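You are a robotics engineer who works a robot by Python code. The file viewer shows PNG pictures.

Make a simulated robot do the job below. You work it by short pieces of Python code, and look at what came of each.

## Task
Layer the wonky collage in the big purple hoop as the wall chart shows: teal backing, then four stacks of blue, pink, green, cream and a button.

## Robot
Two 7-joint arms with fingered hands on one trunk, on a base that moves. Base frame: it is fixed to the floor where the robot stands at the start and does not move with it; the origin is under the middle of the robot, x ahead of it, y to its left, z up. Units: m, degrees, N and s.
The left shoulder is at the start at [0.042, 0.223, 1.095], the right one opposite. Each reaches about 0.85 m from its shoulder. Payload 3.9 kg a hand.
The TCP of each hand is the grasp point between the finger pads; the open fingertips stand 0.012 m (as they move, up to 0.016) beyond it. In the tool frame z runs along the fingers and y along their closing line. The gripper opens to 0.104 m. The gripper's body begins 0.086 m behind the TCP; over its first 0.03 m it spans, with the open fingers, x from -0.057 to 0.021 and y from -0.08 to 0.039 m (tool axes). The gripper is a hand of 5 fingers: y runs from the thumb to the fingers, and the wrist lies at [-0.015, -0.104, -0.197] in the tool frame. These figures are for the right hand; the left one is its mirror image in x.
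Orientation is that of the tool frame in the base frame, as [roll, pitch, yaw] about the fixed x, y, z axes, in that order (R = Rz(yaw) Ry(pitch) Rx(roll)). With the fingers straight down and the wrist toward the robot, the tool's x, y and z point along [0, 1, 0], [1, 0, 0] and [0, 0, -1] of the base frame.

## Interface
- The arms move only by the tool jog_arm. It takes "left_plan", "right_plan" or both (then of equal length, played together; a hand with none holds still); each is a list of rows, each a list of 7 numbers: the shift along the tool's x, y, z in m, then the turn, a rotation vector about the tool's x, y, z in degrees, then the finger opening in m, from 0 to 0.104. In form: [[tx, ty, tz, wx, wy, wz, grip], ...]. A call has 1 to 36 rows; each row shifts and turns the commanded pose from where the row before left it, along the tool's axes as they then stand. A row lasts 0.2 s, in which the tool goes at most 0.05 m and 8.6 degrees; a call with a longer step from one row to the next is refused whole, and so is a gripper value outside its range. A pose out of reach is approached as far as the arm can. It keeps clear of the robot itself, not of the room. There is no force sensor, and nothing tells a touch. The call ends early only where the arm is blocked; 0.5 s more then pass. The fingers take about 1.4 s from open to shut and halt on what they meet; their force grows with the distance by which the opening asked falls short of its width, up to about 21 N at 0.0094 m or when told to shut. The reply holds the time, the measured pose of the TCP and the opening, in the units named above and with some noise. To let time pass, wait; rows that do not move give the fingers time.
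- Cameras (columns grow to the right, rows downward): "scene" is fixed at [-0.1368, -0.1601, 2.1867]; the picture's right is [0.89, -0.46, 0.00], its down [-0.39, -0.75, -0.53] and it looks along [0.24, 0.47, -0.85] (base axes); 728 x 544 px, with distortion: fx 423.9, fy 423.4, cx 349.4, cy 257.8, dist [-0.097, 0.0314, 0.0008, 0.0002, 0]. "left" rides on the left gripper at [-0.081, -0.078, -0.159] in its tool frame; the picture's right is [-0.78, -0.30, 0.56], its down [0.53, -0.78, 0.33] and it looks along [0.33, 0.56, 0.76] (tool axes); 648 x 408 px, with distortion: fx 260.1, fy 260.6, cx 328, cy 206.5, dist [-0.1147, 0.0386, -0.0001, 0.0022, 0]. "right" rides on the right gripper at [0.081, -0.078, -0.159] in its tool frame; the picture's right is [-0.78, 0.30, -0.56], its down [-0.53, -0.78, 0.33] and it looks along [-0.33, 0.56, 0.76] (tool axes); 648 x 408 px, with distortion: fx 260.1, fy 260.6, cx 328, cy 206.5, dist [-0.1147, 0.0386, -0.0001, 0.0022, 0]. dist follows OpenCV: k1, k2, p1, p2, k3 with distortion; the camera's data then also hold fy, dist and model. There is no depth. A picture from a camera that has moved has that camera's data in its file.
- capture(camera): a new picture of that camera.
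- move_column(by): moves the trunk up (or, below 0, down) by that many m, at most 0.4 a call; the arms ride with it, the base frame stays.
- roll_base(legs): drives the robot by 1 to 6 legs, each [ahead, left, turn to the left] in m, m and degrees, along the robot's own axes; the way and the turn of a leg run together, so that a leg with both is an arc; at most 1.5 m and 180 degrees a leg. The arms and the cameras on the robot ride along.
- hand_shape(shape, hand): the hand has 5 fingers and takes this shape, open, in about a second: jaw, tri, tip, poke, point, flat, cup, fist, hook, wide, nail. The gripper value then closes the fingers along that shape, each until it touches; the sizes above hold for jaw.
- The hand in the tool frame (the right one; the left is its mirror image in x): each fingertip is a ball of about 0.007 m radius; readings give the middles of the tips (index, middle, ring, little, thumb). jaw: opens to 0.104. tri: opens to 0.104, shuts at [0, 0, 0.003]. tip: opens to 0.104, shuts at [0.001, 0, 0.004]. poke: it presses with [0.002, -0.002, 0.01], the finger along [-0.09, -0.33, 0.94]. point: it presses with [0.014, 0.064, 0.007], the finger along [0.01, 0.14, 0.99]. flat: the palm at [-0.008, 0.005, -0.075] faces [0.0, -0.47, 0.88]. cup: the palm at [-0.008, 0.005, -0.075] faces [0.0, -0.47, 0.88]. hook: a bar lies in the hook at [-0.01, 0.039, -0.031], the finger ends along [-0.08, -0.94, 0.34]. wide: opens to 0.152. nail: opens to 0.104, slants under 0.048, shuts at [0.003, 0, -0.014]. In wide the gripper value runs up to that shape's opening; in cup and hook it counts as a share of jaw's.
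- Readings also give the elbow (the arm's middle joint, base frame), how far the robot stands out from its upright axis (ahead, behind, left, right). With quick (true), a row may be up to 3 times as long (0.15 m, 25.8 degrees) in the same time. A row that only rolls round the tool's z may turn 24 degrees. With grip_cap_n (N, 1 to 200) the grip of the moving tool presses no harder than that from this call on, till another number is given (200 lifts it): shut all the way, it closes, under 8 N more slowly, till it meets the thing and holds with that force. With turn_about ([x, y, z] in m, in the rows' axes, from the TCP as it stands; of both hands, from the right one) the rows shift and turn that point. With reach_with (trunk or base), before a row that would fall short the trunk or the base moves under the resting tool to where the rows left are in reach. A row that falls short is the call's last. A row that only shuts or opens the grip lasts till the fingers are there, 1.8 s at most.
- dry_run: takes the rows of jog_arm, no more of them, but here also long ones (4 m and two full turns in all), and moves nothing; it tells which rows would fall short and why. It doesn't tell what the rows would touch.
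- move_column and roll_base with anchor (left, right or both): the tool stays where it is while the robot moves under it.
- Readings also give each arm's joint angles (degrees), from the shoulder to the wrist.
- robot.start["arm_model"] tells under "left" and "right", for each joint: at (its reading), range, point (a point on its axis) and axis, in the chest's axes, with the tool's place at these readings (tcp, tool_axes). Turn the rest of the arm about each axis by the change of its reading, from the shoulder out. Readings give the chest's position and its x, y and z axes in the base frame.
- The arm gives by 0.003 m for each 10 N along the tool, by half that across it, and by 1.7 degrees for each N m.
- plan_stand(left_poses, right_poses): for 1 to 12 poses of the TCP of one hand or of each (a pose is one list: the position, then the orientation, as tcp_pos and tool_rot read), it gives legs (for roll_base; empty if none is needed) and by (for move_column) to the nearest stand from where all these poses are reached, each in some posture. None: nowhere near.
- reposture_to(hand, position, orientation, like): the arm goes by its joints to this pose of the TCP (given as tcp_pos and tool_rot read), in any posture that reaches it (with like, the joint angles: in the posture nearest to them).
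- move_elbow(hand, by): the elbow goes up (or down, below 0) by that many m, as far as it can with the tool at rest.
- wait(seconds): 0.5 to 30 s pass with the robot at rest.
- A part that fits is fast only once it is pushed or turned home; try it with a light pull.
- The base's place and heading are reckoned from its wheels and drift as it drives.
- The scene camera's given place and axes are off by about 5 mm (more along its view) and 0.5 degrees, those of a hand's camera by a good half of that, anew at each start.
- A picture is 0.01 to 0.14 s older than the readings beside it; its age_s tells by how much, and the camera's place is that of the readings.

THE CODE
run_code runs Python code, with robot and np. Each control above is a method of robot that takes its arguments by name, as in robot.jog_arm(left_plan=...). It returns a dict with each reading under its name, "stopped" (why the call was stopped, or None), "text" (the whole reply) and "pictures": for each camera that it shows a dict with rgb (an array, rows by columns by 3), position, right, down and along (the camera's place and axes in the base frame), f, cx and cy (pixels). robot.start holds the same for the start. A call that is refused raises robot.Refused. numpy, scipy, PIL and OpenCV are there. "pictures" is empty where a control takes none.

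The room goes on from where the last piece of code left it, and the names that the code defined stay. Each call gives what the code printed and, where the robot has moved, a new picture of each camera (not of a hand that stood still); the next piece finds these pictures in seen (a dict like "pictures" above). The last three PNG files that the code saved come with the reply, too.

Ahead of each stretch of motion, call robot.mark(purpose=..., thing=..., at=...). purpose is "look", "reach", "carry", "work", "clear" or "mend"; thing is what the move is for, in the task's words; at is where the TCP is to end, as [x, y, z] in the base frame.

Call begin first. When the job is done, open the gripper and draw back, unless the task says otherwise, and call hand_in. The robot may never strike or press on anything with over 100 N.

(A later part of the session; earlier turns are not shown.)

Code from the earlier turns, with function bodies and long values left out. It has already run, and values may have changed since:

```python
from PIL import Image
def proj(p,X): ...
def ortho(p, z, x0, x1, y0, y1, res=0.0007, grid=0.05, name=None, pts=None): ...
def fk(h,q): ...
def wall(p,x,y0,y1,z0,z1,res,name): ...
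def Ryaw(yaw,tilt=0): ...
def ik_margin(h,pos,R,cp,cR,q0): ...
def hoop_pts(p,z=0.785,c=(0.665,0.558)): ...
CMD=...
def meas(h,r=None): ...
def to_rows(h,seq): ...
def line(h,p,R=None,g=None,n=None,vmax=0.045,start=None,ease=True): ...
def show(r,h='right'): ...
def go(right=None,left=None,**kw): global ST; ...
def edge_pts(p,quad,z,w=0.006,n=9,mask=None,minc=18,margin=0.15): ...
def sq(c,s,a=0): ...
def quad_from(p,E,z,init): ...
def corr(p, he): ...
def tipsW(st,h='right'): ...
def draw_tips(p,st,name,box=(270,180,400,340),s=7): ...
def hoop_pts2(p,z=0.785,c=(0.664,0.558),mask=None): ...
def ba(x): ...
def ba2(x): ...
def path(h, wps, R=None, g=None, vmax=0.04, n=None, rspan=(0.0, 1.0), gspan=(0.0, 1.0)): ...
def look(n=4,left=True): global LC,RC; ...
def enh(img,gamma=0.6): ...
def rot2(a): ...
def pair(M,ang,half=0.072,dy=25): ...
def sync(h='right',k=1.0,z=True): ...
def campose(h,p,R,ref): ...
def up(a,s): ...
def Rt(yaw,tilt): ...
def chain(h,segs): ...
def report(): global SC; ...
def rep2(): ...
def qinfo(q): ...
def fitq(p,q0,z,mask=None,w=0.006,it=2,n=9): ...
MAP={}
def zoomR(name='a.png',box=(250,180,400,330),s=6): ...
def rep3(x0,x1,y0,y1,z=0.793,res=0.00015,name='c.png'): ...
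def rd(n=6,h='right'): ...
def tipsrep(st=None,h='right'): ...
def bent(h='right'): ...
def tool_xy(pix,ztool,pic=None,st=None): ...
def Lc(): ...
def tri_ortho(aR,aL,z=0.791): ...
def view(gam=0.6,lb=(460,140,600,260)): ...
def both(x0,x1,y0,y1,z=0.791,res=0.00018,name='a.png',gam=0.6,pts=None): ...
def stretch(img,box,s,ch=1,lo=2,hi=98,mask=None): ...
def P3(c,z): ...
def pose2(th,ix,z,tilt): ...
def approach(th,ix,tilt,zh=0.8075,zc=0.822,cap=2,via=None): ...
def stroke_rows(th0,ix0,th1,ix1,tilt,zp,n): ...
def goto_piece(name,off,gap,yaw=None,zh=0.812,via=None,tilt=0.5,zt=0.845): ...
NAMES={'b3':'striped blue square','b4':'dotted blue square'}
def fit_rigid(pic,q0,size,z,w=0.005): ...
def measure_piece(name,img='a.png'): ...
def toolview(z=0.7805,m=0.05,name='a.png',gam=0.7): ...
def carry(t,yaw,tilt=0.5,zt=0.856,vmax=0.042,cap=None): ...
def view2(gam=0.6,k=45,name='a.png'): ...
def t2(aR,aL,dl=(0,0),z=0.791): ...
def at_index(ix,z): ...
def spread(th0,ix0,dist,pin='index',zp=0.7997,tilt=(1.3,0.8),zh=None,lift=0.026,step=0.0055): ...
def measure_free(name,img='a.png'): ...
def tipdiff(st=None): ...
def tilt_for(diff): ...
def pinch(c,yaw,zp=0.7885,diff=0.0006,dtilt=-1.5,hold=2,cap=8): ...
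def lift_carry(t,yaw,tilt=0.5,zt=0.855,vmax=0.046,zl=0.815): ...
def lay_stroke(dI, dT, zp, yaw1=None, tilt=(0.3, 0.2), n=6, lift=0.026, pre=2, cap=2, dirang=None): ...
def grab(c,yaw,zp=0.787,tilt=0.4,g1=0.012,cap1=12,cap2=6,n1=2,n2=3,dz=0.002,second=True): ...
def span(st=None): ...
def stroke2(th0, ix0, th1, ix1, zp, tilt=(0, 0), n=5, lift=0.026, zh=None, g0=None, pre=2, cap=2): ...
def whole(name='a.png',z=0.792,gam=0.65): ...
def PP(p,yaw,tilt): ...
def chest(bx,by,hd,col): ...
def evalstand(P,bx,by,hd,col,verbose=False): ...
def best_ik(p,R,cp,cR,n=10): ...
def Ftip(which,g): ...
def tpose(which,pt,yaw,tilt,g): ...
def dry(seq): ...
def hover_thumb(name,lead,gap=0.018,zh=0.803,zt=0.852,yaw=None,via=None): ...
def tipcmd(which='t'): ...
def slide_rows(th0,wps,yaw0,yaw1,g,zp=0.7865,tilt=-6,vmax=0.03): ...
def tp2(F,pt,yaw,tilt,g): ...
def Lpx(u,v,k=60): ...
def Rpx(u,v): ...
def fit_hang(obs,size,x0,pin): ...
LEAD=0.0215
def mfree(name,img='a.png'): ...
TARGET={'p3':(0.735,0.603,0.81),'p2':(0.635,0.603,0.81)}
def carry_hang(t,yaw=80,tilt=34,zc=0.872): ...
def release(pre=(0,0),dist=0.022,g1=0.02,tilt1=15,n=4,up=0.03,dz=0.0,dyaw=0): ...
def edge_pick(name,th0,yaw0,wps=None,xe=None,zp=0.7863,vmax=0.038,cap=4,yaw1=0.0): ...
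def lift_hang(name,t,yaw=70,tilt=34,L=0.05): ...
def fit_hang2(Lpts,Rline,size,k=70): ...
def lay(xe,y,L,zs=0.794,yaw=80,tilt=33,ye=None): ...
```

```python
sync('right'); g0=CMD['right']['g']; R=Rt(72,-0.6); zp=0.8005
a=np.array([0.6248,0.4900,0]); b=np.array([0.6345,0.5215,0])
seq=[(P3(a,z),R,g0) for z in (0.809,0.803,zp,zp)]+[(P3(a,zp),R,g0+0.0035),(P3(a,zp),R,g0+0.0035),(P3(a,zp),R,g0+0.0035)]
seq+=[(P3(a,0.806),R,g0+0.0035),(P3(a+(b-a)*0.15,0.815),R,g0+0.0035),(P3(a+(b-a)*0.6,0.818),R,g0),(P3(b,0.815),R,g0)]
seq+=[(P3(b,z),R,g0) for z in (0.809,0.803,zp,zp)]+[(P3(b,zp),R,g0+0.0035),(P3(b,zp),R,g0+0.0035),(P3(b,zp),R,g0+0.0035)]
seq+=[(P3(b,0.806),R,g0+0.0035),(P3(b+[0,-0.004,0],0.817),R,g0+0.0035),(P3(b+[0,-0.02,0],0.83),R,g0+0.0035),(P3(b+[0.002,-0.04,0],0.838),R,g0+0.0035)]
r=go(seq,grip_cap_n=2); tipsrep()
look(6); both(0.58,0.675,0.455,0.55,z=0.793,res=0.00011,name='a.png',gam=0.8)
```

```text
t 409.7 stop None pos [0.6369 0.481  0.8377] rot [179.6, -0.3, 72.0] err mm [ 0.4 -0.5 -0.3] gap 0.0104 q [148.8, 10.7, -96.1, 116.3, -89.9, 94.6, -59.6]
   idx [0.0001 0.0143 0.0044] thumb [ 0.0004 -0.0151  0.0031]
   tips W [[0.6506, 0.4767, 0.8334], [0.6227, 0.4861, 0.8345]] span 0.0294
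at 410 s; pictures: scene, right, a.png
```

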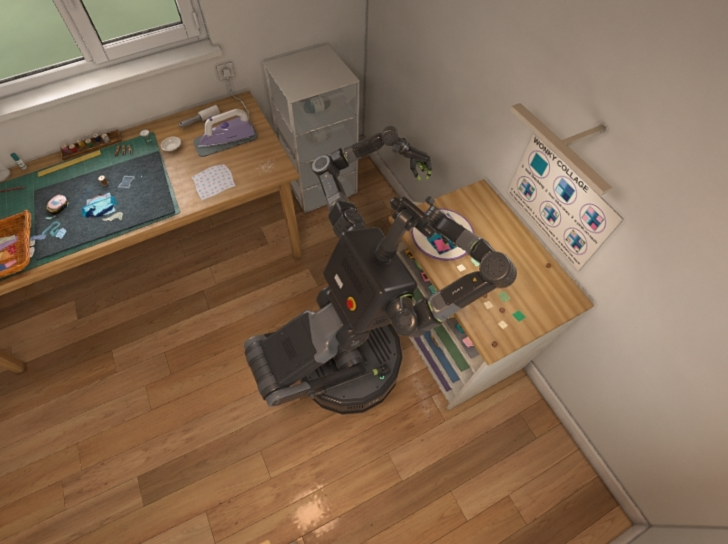

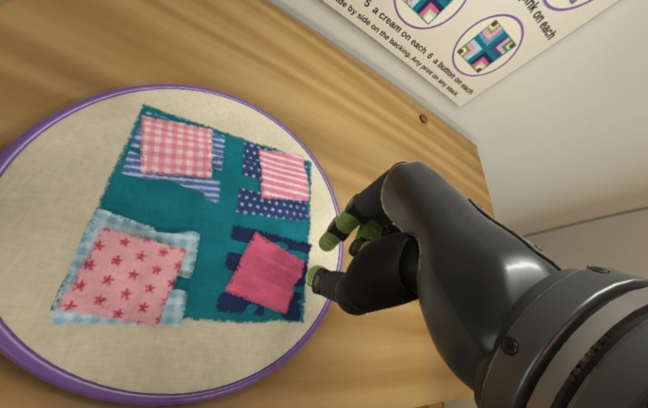

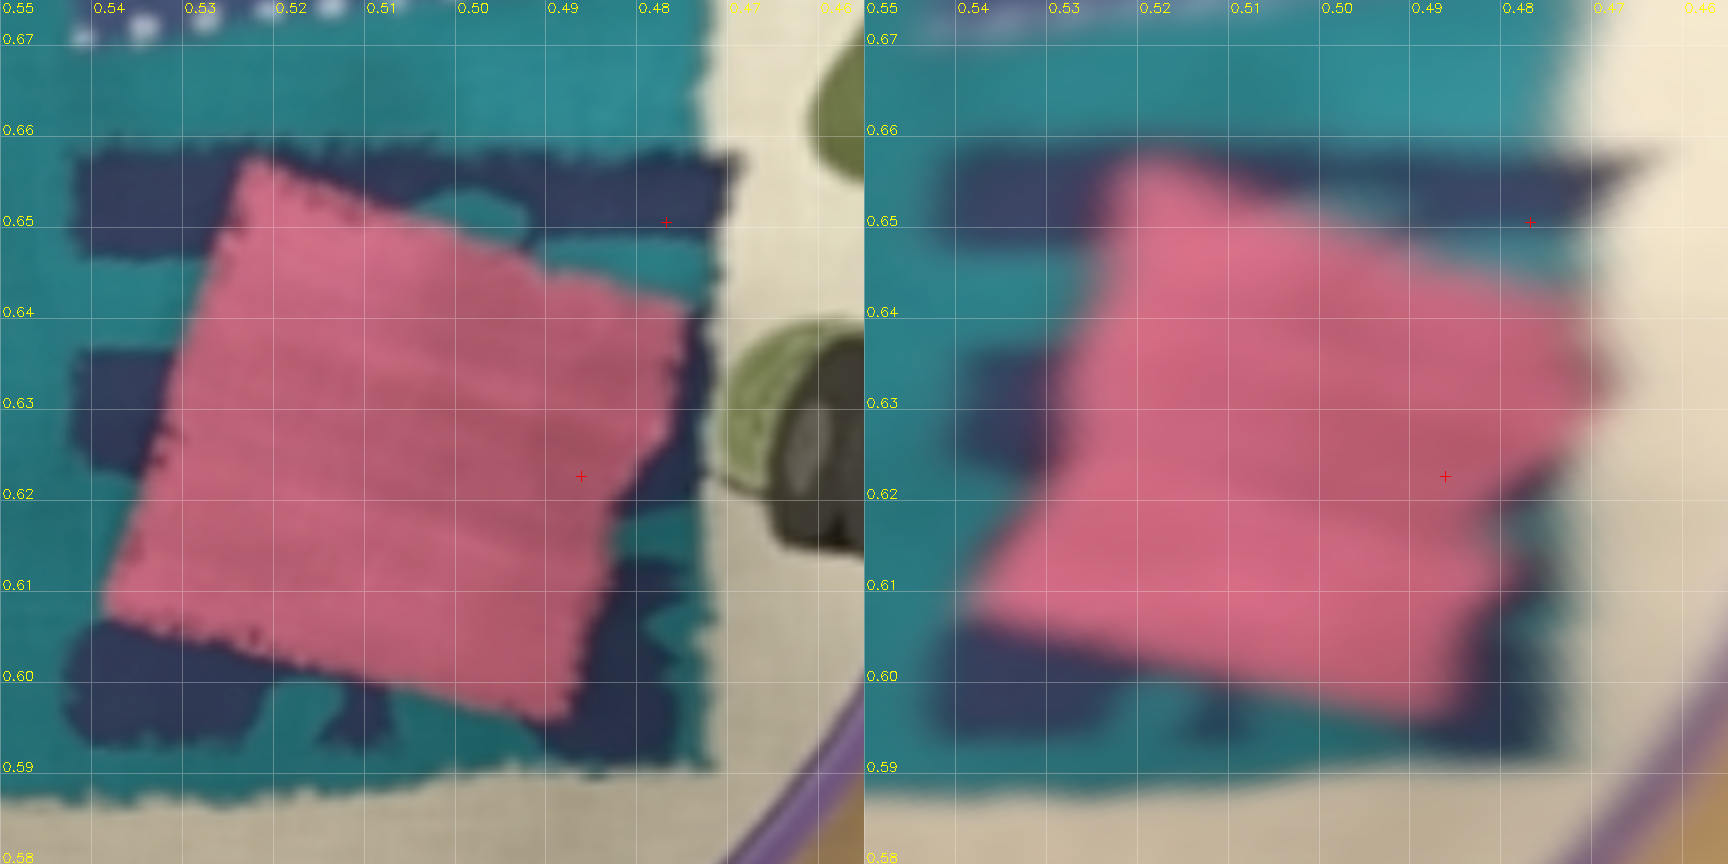

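```python
both(0.66,0.76,0.46,0.645,z=0.793,res=0.0002,name='a.png',gam=0.8)
uv=proj(LC,np.array([[0.665,0.55,0.79]]))[0].astype(int)
Image.fromarray(up(enh(LC['rgb'],0.7)[max(0,uv[1]-70):uv[1]+90,max(0,uv[0]-110):uv[0]+110],7)).save('b.png')
print(RC['position'])
```

```text
[0.5855585  0.58267004 0.99549829]
at 410 s; pictures: a.png, b.png
```

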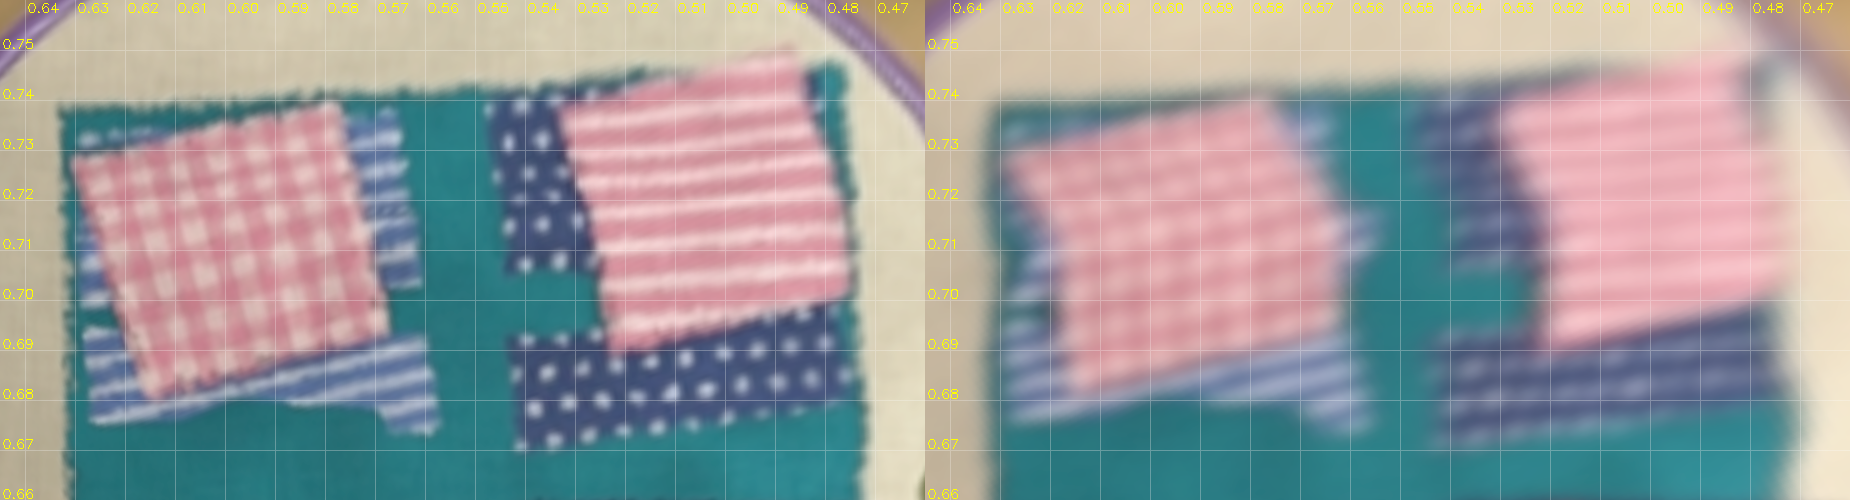

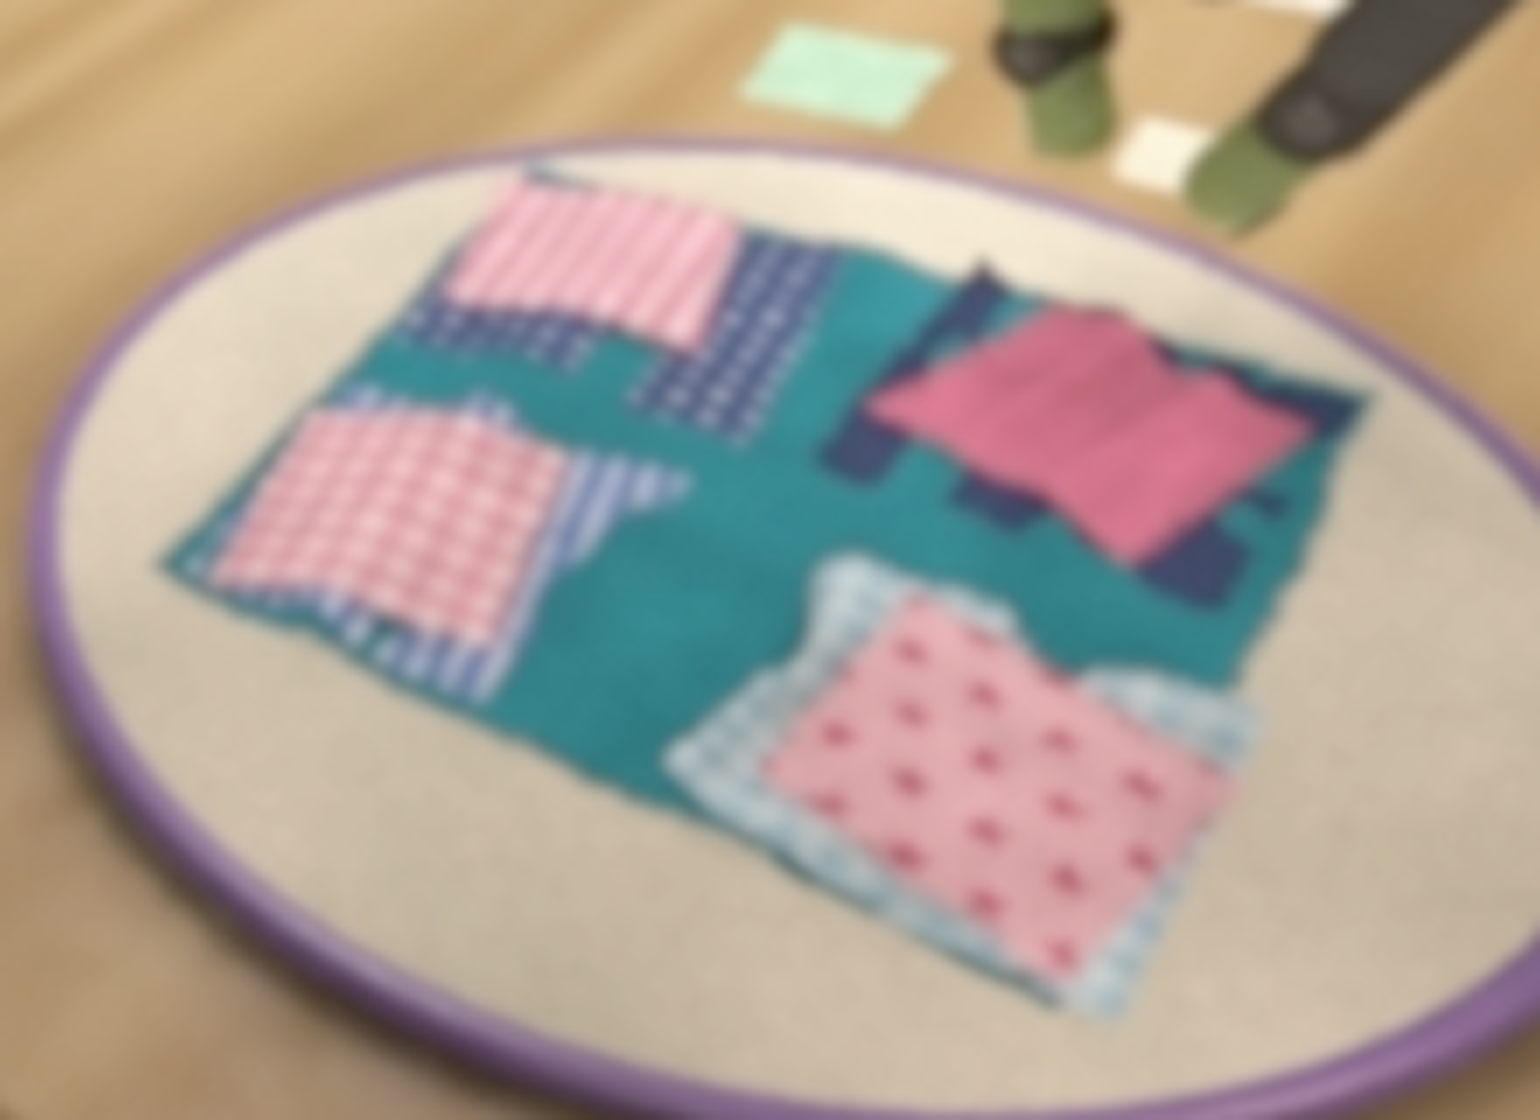

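```python
for k in ['g1','g2','g3','g4','c1','c2','c3','c4']: MAP[k]=MAP[k]+[-0.002,-0.0005]
CEN={'g4':(0.7245,0.500,8),'g3':(0.7147,0.604,8),'g2':(0.604,0.6055,-3),'g1':(0.6193,0.503,-10)}
for k,v in CEN.items(): TARGET[k]=(v[0]+0.009,v[1],0.814)
r=hover_thumb('g4',LEAD,zt=0.848)
if r: q=mfree('g4')
```

```text
t 412.9 stop None pos [0.7098 0.1049 0.8067] rot [175.1, -0.1, 4.7] err mm [-0.7  0.1 -0.9] gap 0.0136 q [151.7, 50.3, -122.5, 110.1, -97.7, 111.4, -47.0]
   idx [-0.0003  0.0147  0.0038] thumb [ 0.0003 -0.016   0.0035]
   tips W [[0.7107, 0.09, 0.8042], [0.7088, 0.1205, 0.8018]] span 0.0307
   c [0.7123 0.1162] ang -0.2 sides [35.8 36.2 38.5 20.8] [11 11  3 10]
at 413 s; pictures: scene, right, a.png
```

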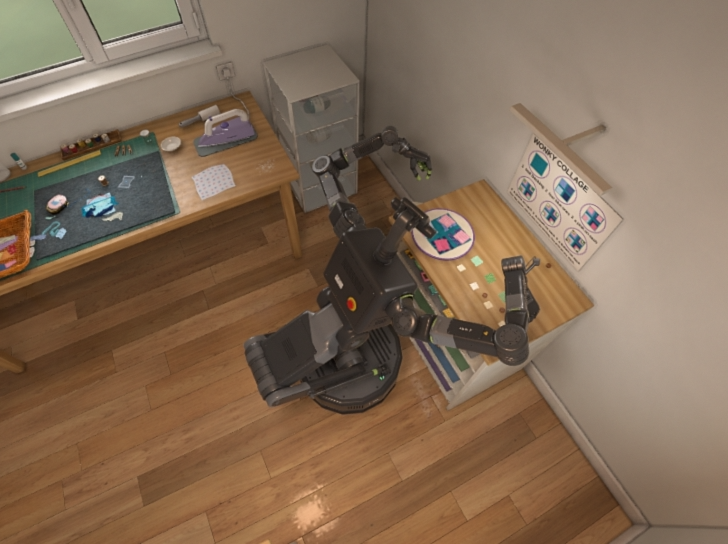

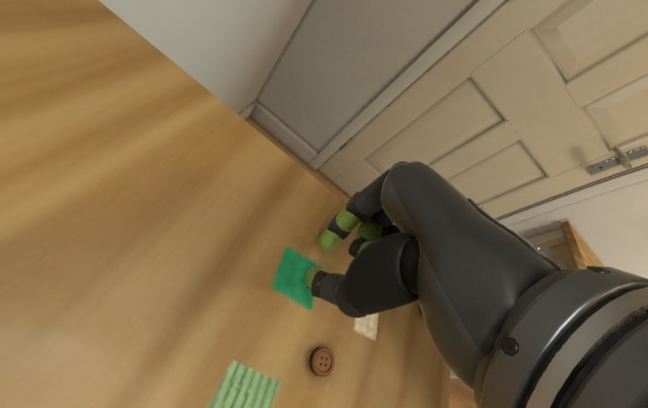

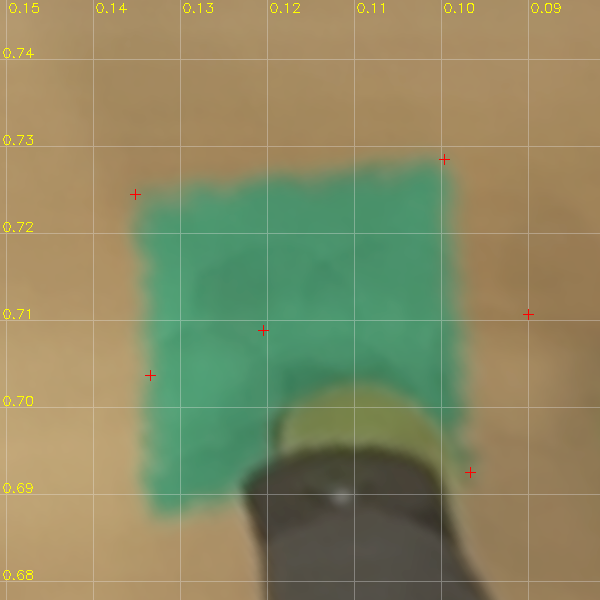

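```python
def pick_carry(name,th0,yaw0,wps=None,xe=0.745,L=0.036,zs=0.799,yaw=78,back=None):
    r=edge_pick(name,th0,yaw0,wps=wps,xe=xe)
    if not r or r['stopped']: return None
    pe=robot.capture(camera='right')['pictures']['right']; Image.fromarray(up(enh(pe['rgb'],0.6)[190:340,235:385],4)).save('b.png')
    T=TARGET[name]; back=L-0.004 if back is None else back
    r=lift_hang(name,(T[0]-back,T[1],zs+L+0.014),yaw=yaw,L=L)
    look(1); view2(name='a.png',k=50); return r
pick_carry('g4',(0.7085,0.1193),4.5,wps=[(0.716,0.085)]);
```

```text
t 418.1 stop None pos [0.7436 0.0115 0.7898] rot [-135.2, -0.2, 0.0] err mm [-1.4  3.5  2.3] gap 0.0001 q [142.8, 67.4, -115.5, 72.7, -72.3, 95.0, -85.9]
   idx [0.0027 0.0047 0.0041] thumb [ 0.0002 -0.0074  0.0037]
   tips W [[0.7463, 0.0111, 0.7836], [0.7438, 0.0194, 0.7924]] span 0.0124
t 423.1 stop None pos [0.7029 0.4964 0.8476] rot [-145.8, -0.2, 77.9] err mm [ 1.4 -3.6 -1.4] gap 0.0001 q [140.8, 10.3, -99.9, 79.5, -64.8, 90.2, -100.9]
   idx [0.0018 0.0038 0.0041] thumb [-0.0007 -0.0081  0.0038]
   tips W [[0.7041, 0.498, 0.8421], [0.6941, 0.4976, 0.849]] span 0.0122
at 423 s; pictures: scene, right, b.png, a.png
```

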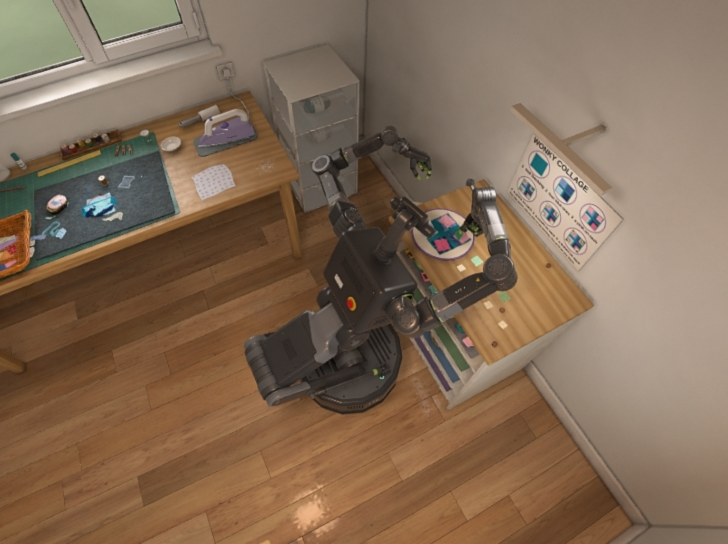

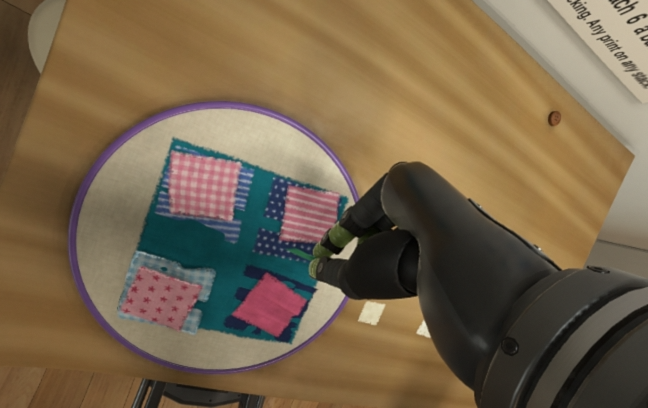

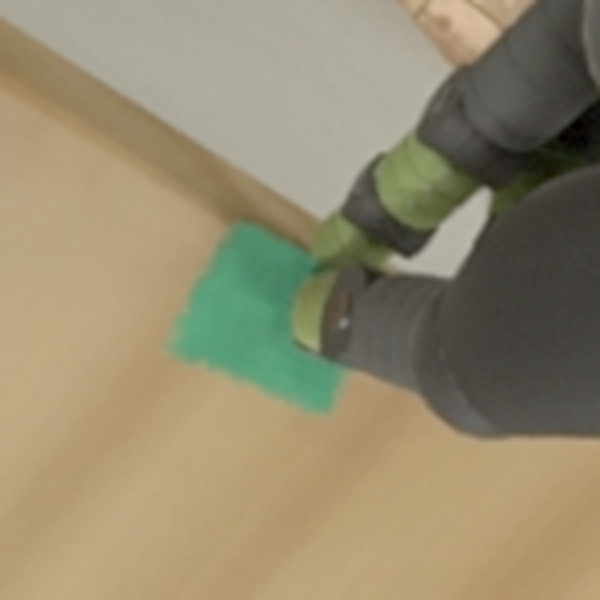

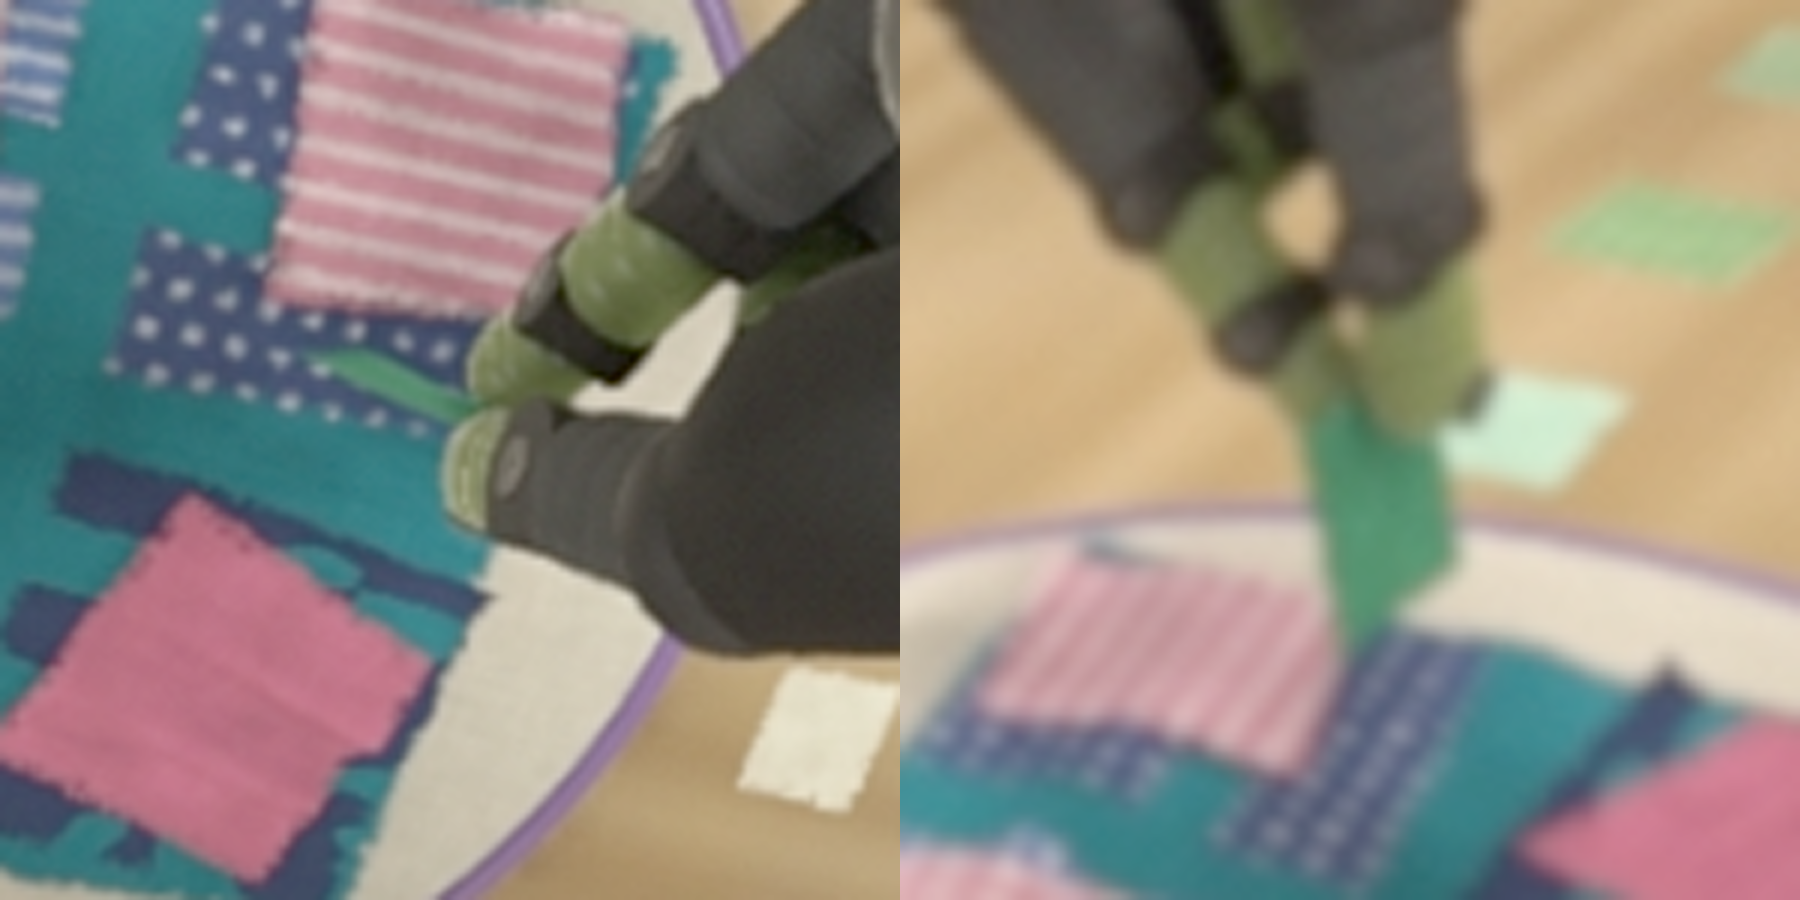

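```python
def lay2(name,yaw,prof,tilt=33,ze=0.8130,dx=0.0,dy=0.0):
    T=np.array(TARGET[name])+[dx,dy,0]; sync('right'); R0=CMD['right']['R']; y0=np.degrees(np.arctan2(R0[1,0],R0[0,0])); p0=CMD['right']['p']
    seq=[(np.array([T[0]+a,p0[1]+(T[1]-p0[1])*min(1,0.6*(i+1)),ze+b]),Rt(y0+np.clip(yaw-y0,-7*(i+1),7*(i+1)),tilt),0.0) for i,(a,b) in enumerate(prof)]
    if not dry(seq): return None
    r=go(seq); tipsrep(); return r
PG=[(-0.0245,0.030),(-0.0165,0.022),(-0.0075,0.012),(-0.002,0.004),(0,0)]
def near(c,m=0.04,z=0.798,name='a.png'): both(c[0]-m,c[0]+m,c[1]-m,c[1]+m,z=z,res=2*m/800,name=name,gam=0.8)
lay2('g4',89,PG); look(2); near(CEN['g4'])
```

```text
t 424.5 stop None pos [0.7343 0.501  0.8146] rot [-147.2, 0.3, 88.8] err mm [0.8 1.  1.6] gap 0.0001 q [135.7, 7.3, -100.5, 73.2, -70.0, 88.3, -114.9]
   idx [0.0018 0.0038 0.0041] thumb [-0.0007 -0.0081  0.0038]
   tips W [[0.7353, 0.5028, 0.8091], [0.7254, 0.5005, 0.8158]] span 0.0122
at 425 s; pictures: scene, right, a.png
```

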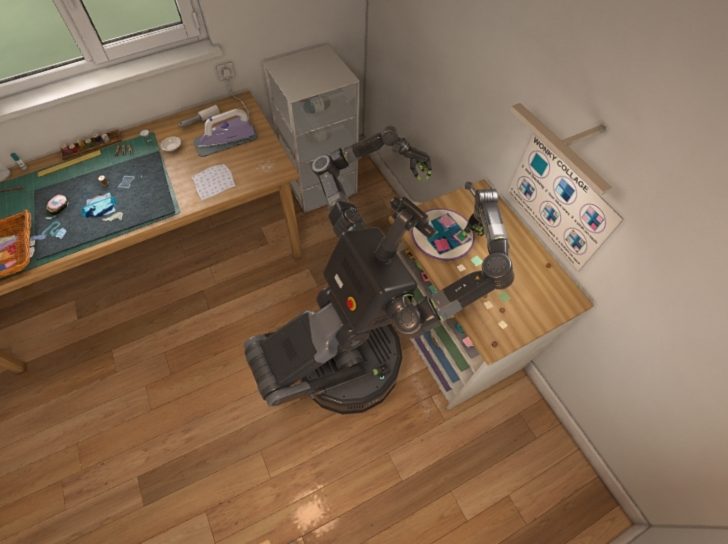

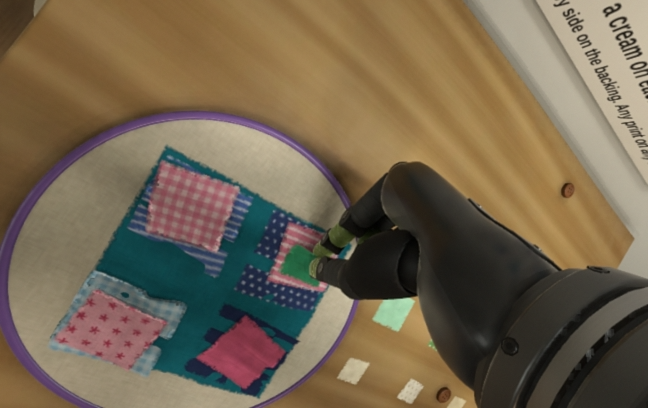

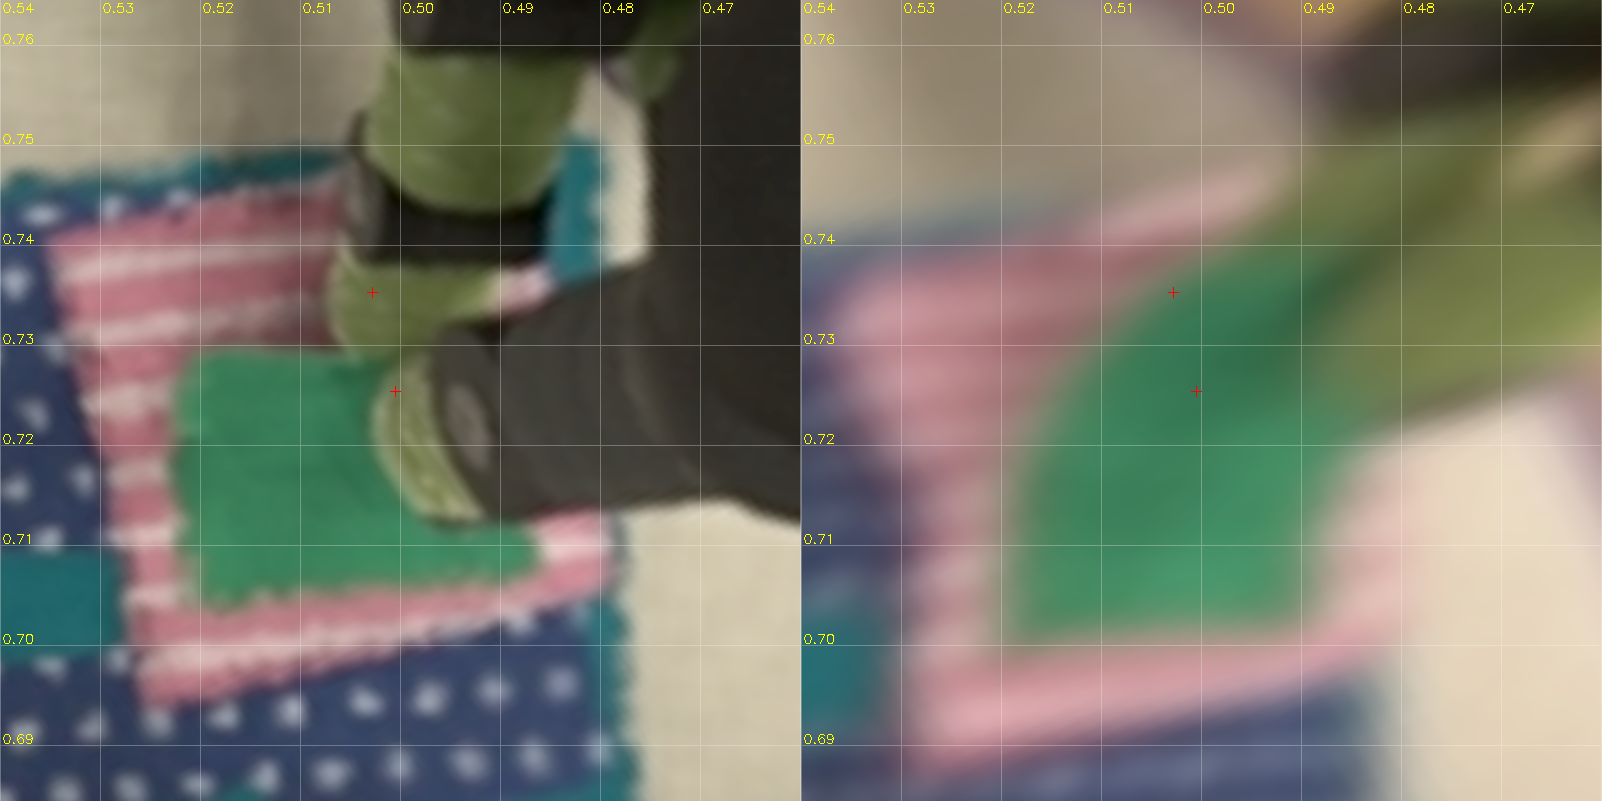

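```python
robot.mark(purpose='clear',thing=NAMES['g4'],at=[0.745,0.501,0.845])
release(dz=-0.002)
look(4); near(CEN['g4'])
```

```text
t 426.6 stop None pos [0.7448 0.5016 0.8456] rot [-164.7, -0.1, 89.0] err mm [-0.3 -0.5  0.1] gap 0.0186 q [143.2, 10.2, -101.9, 85.3, -80.4, 80.8, -105.5]
   idx [0.     0.0166 0.0044] thumb [-0.0003 -0.0182  0.0023]
   tips W [[0.7596, 0.5014, 0.837], [0.7266, 0.5016, 0.8482]] span 0.0349
at 427 s; pictures: scene, right, a.png
```

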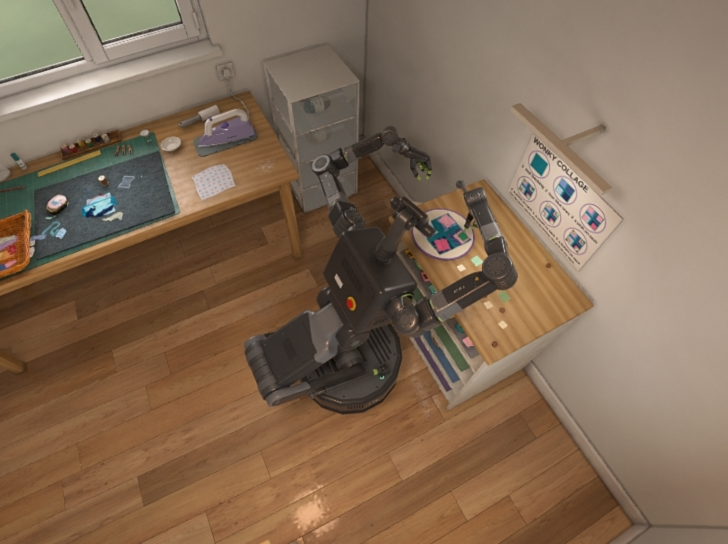

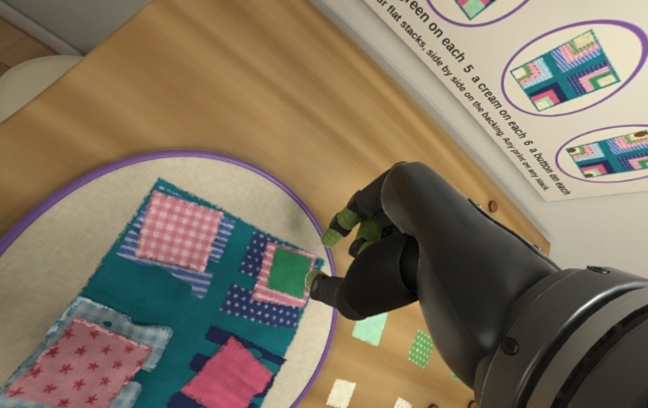

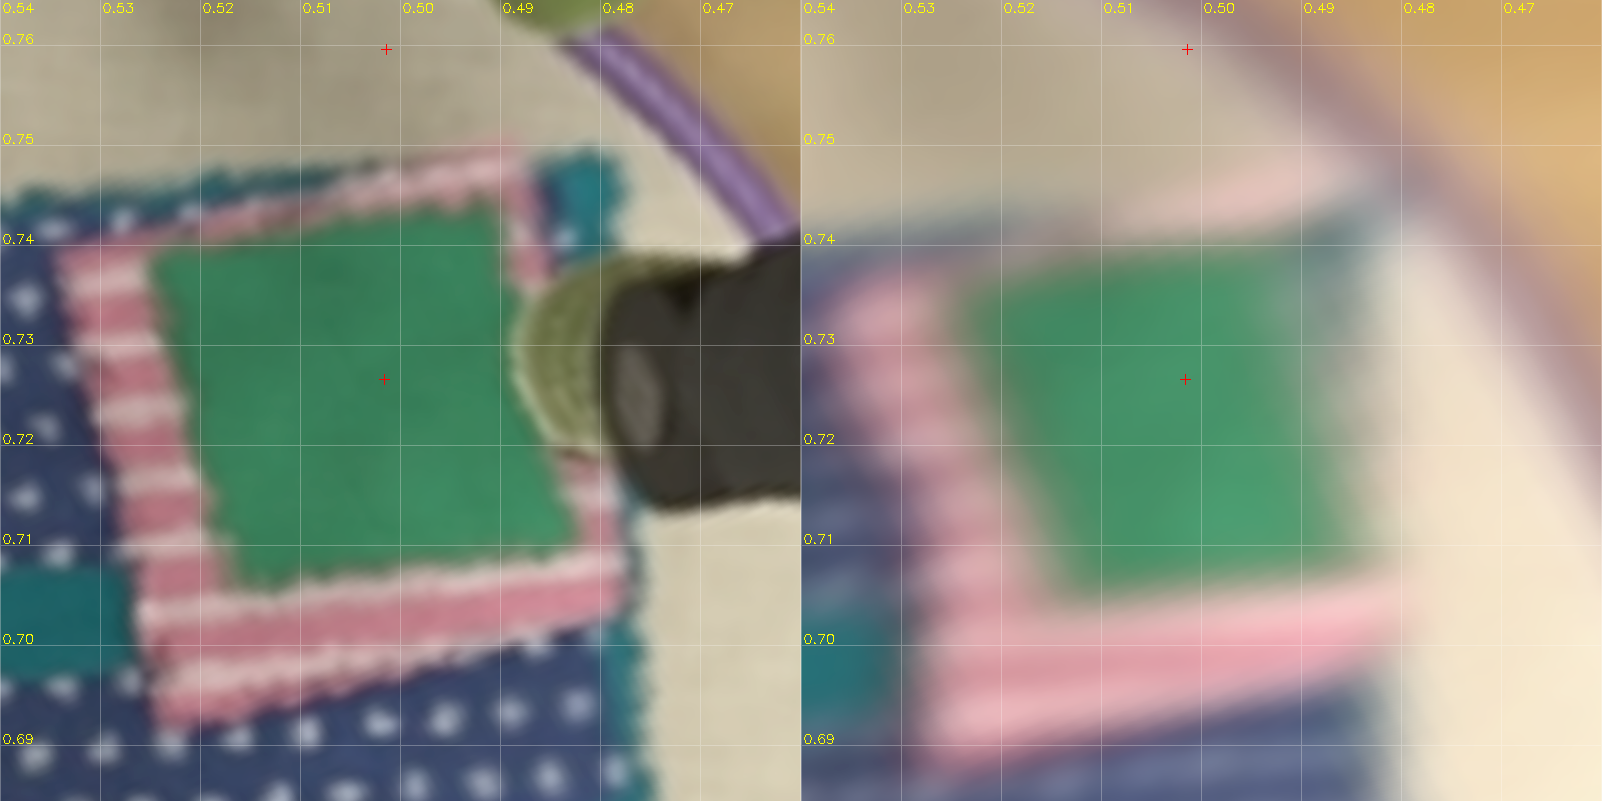

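```python
PLACED={'g4':(0.7235,0.502,11)}
r=hover_thumb('g3',LEAD,zt=0.848)
if r: q=mfree('g3')
```

```text
t 430.2 stop None pos [0.7085 0.195  0.8074] rot [175.2, 0.0, -0.1] err mm [-1.4  0.5 -0.2] gap 0.0193 q [155.8, 30.8, -130.3, 106.1, -79.8, 104.3, -32.8]
   idx [0.0003 0.0146 0.004 ] thumb [ 0.0004 -0.0163  0.0025]
   tips W [[0.7088, 0.1801, 0.8046], [0.7089, 0.211, 0.8035]] span 0.0309
   c [0.7171 0.2073] ang 27.7 sides [38.6 43.6 58.3  7.8] [11 11  5 10]
at 430 s; pictures: scene, right, a.png
```

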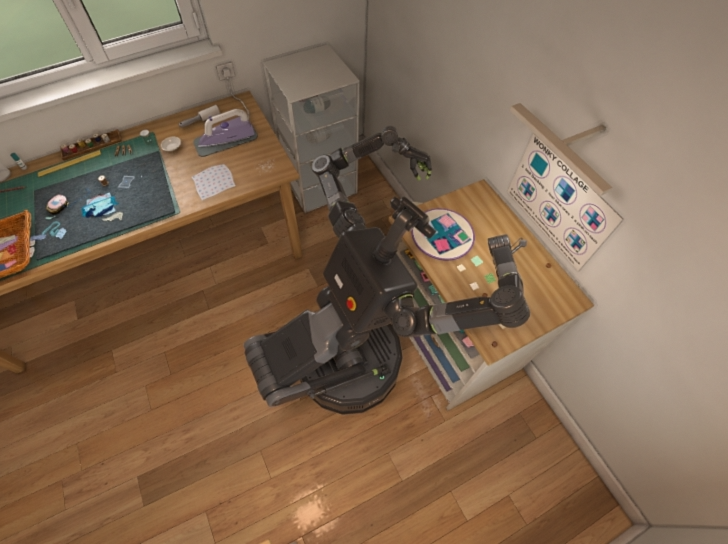

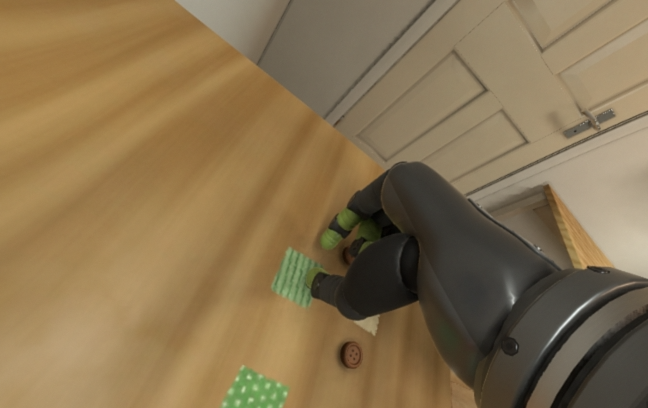

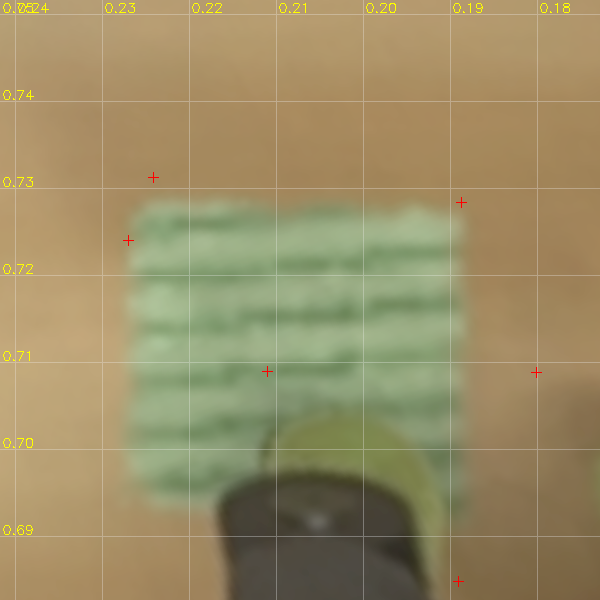

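```python
TARGET['g3']=(0.7265,0.603,0.814)
pick_carry('g3',(0.710,0.2095),0.0,wps=[(0.722,0.165),(0.74,0.10)],L=0.038,yaw=84,back=0.031);
```

```text
t 436.2 stop None pos [0.7463 0.0071 0.7873] rot [-135.1, 0.1, 0.0] err mm [ 1.3 -0.9 -0.2] gap 0.0 q [142.0, 67.0, -114.4, 71.4, -72.5, 95.8, -86.6]
   idx [0.0024 0.0022 0.0038] thumb [-0.0005 -0.009   0.0056]
   tips W [[0.7487, 0.0082, 0.7831], [0.7458, 0.0174, 0.7897]] span 0.0117
t 442.0 stop None pos [0.6962 0.6031 0.8514] rot [-146.0, -0.1, 84.1] err mm [0.7 0.1 0.4] gap 0.0 q [137.9, -8.1, -94.3, 60.7, -67.6, 94.4, -105.3]
   idx [0.0024 0.0022 0.0038] thumb [-0.0025 -0.0089  0.0048]
   tips W [[0.6961, 0.6055, 0.847], [0.6859, 0.6016, 0.8524]] span 0.0122
at 442 s; pictures: scene, right, b.png, a.png
```

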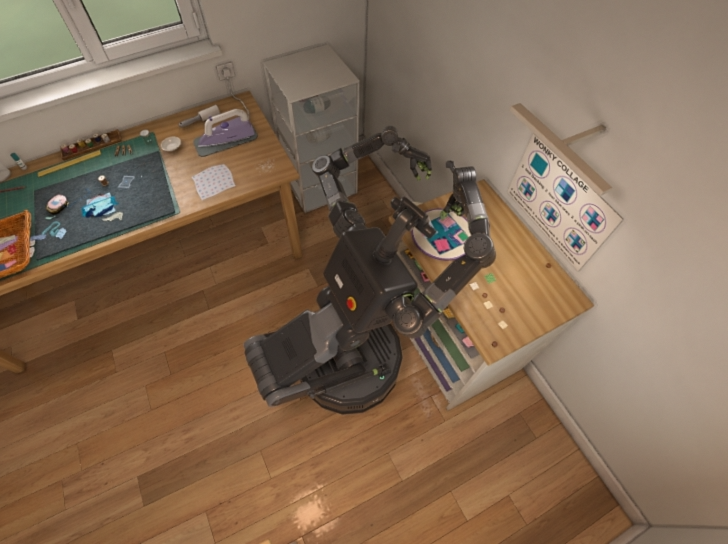

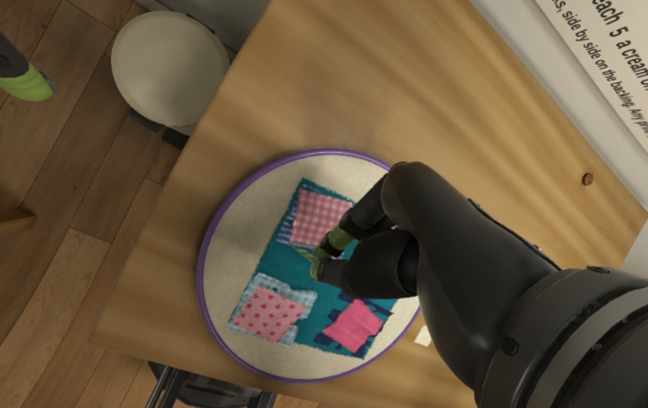

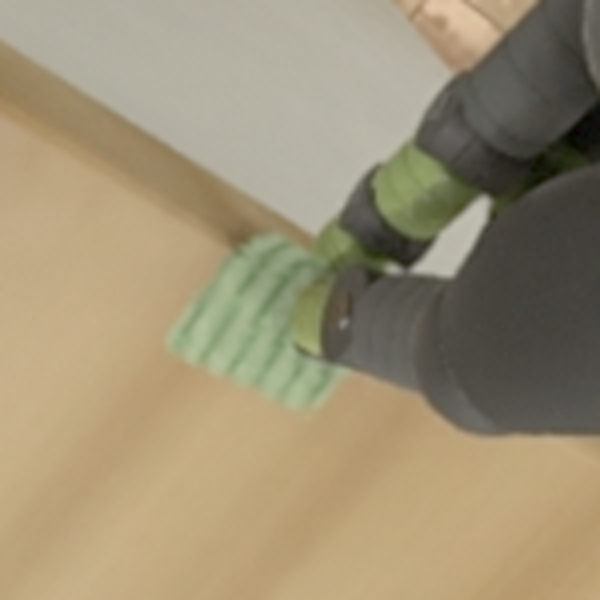

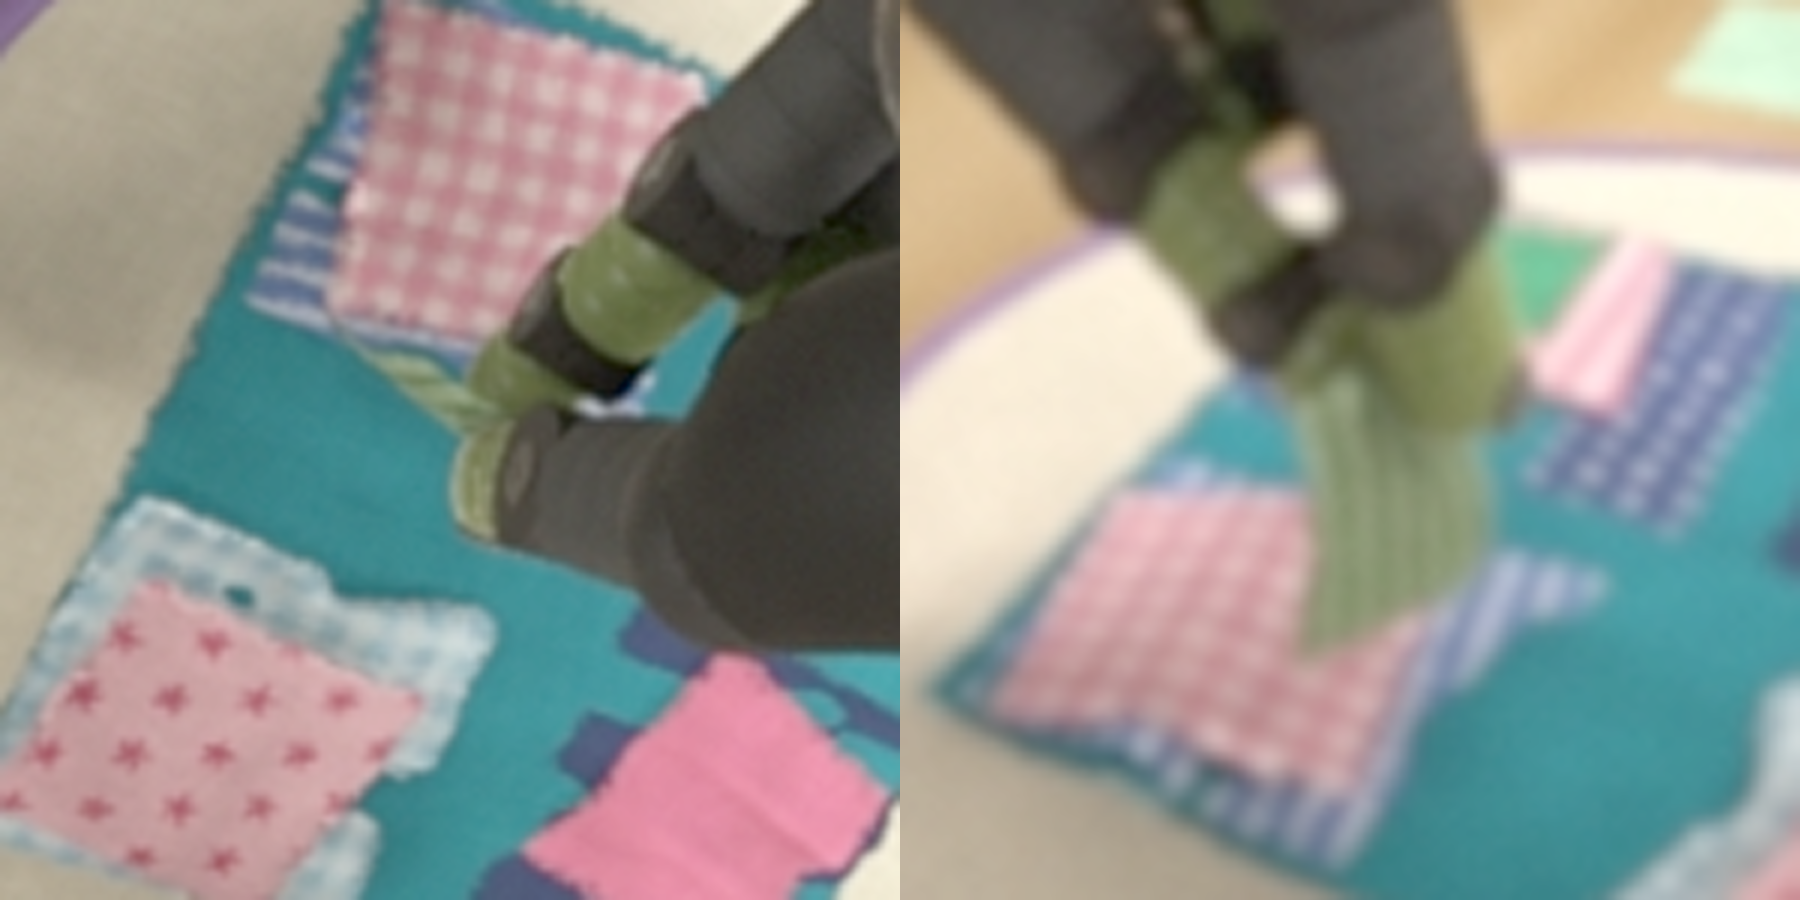

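```python
lay2('g3',88,[(-0.0245,0.031),(-0.0165,0.022),(-0.0075,0.012),(-0.002,0.004),(0,0)],ze=0.8135); look(2); near(CEN['g3'])
```

```text
t 446.5 stop None pos [0.7266 0.603  0.8118] rot [-147.2, 0.0, 87.6] err mm [ 0.1  0.  -1.7] gap 0.0 q [130.3, -10.0, -93.3, 55.3, -75.7, 93.1, -112.4]
   idx [0.0024 0.0022 0.0038] thumb [-0.0019 -0.0082  0.0061]
   tips W [[0.7265, 0.6054, 0.8074], [0.7163, 0.6015, 0.8111]] span 0.0115
at 447 s; pictures: scene, right, a.png
```

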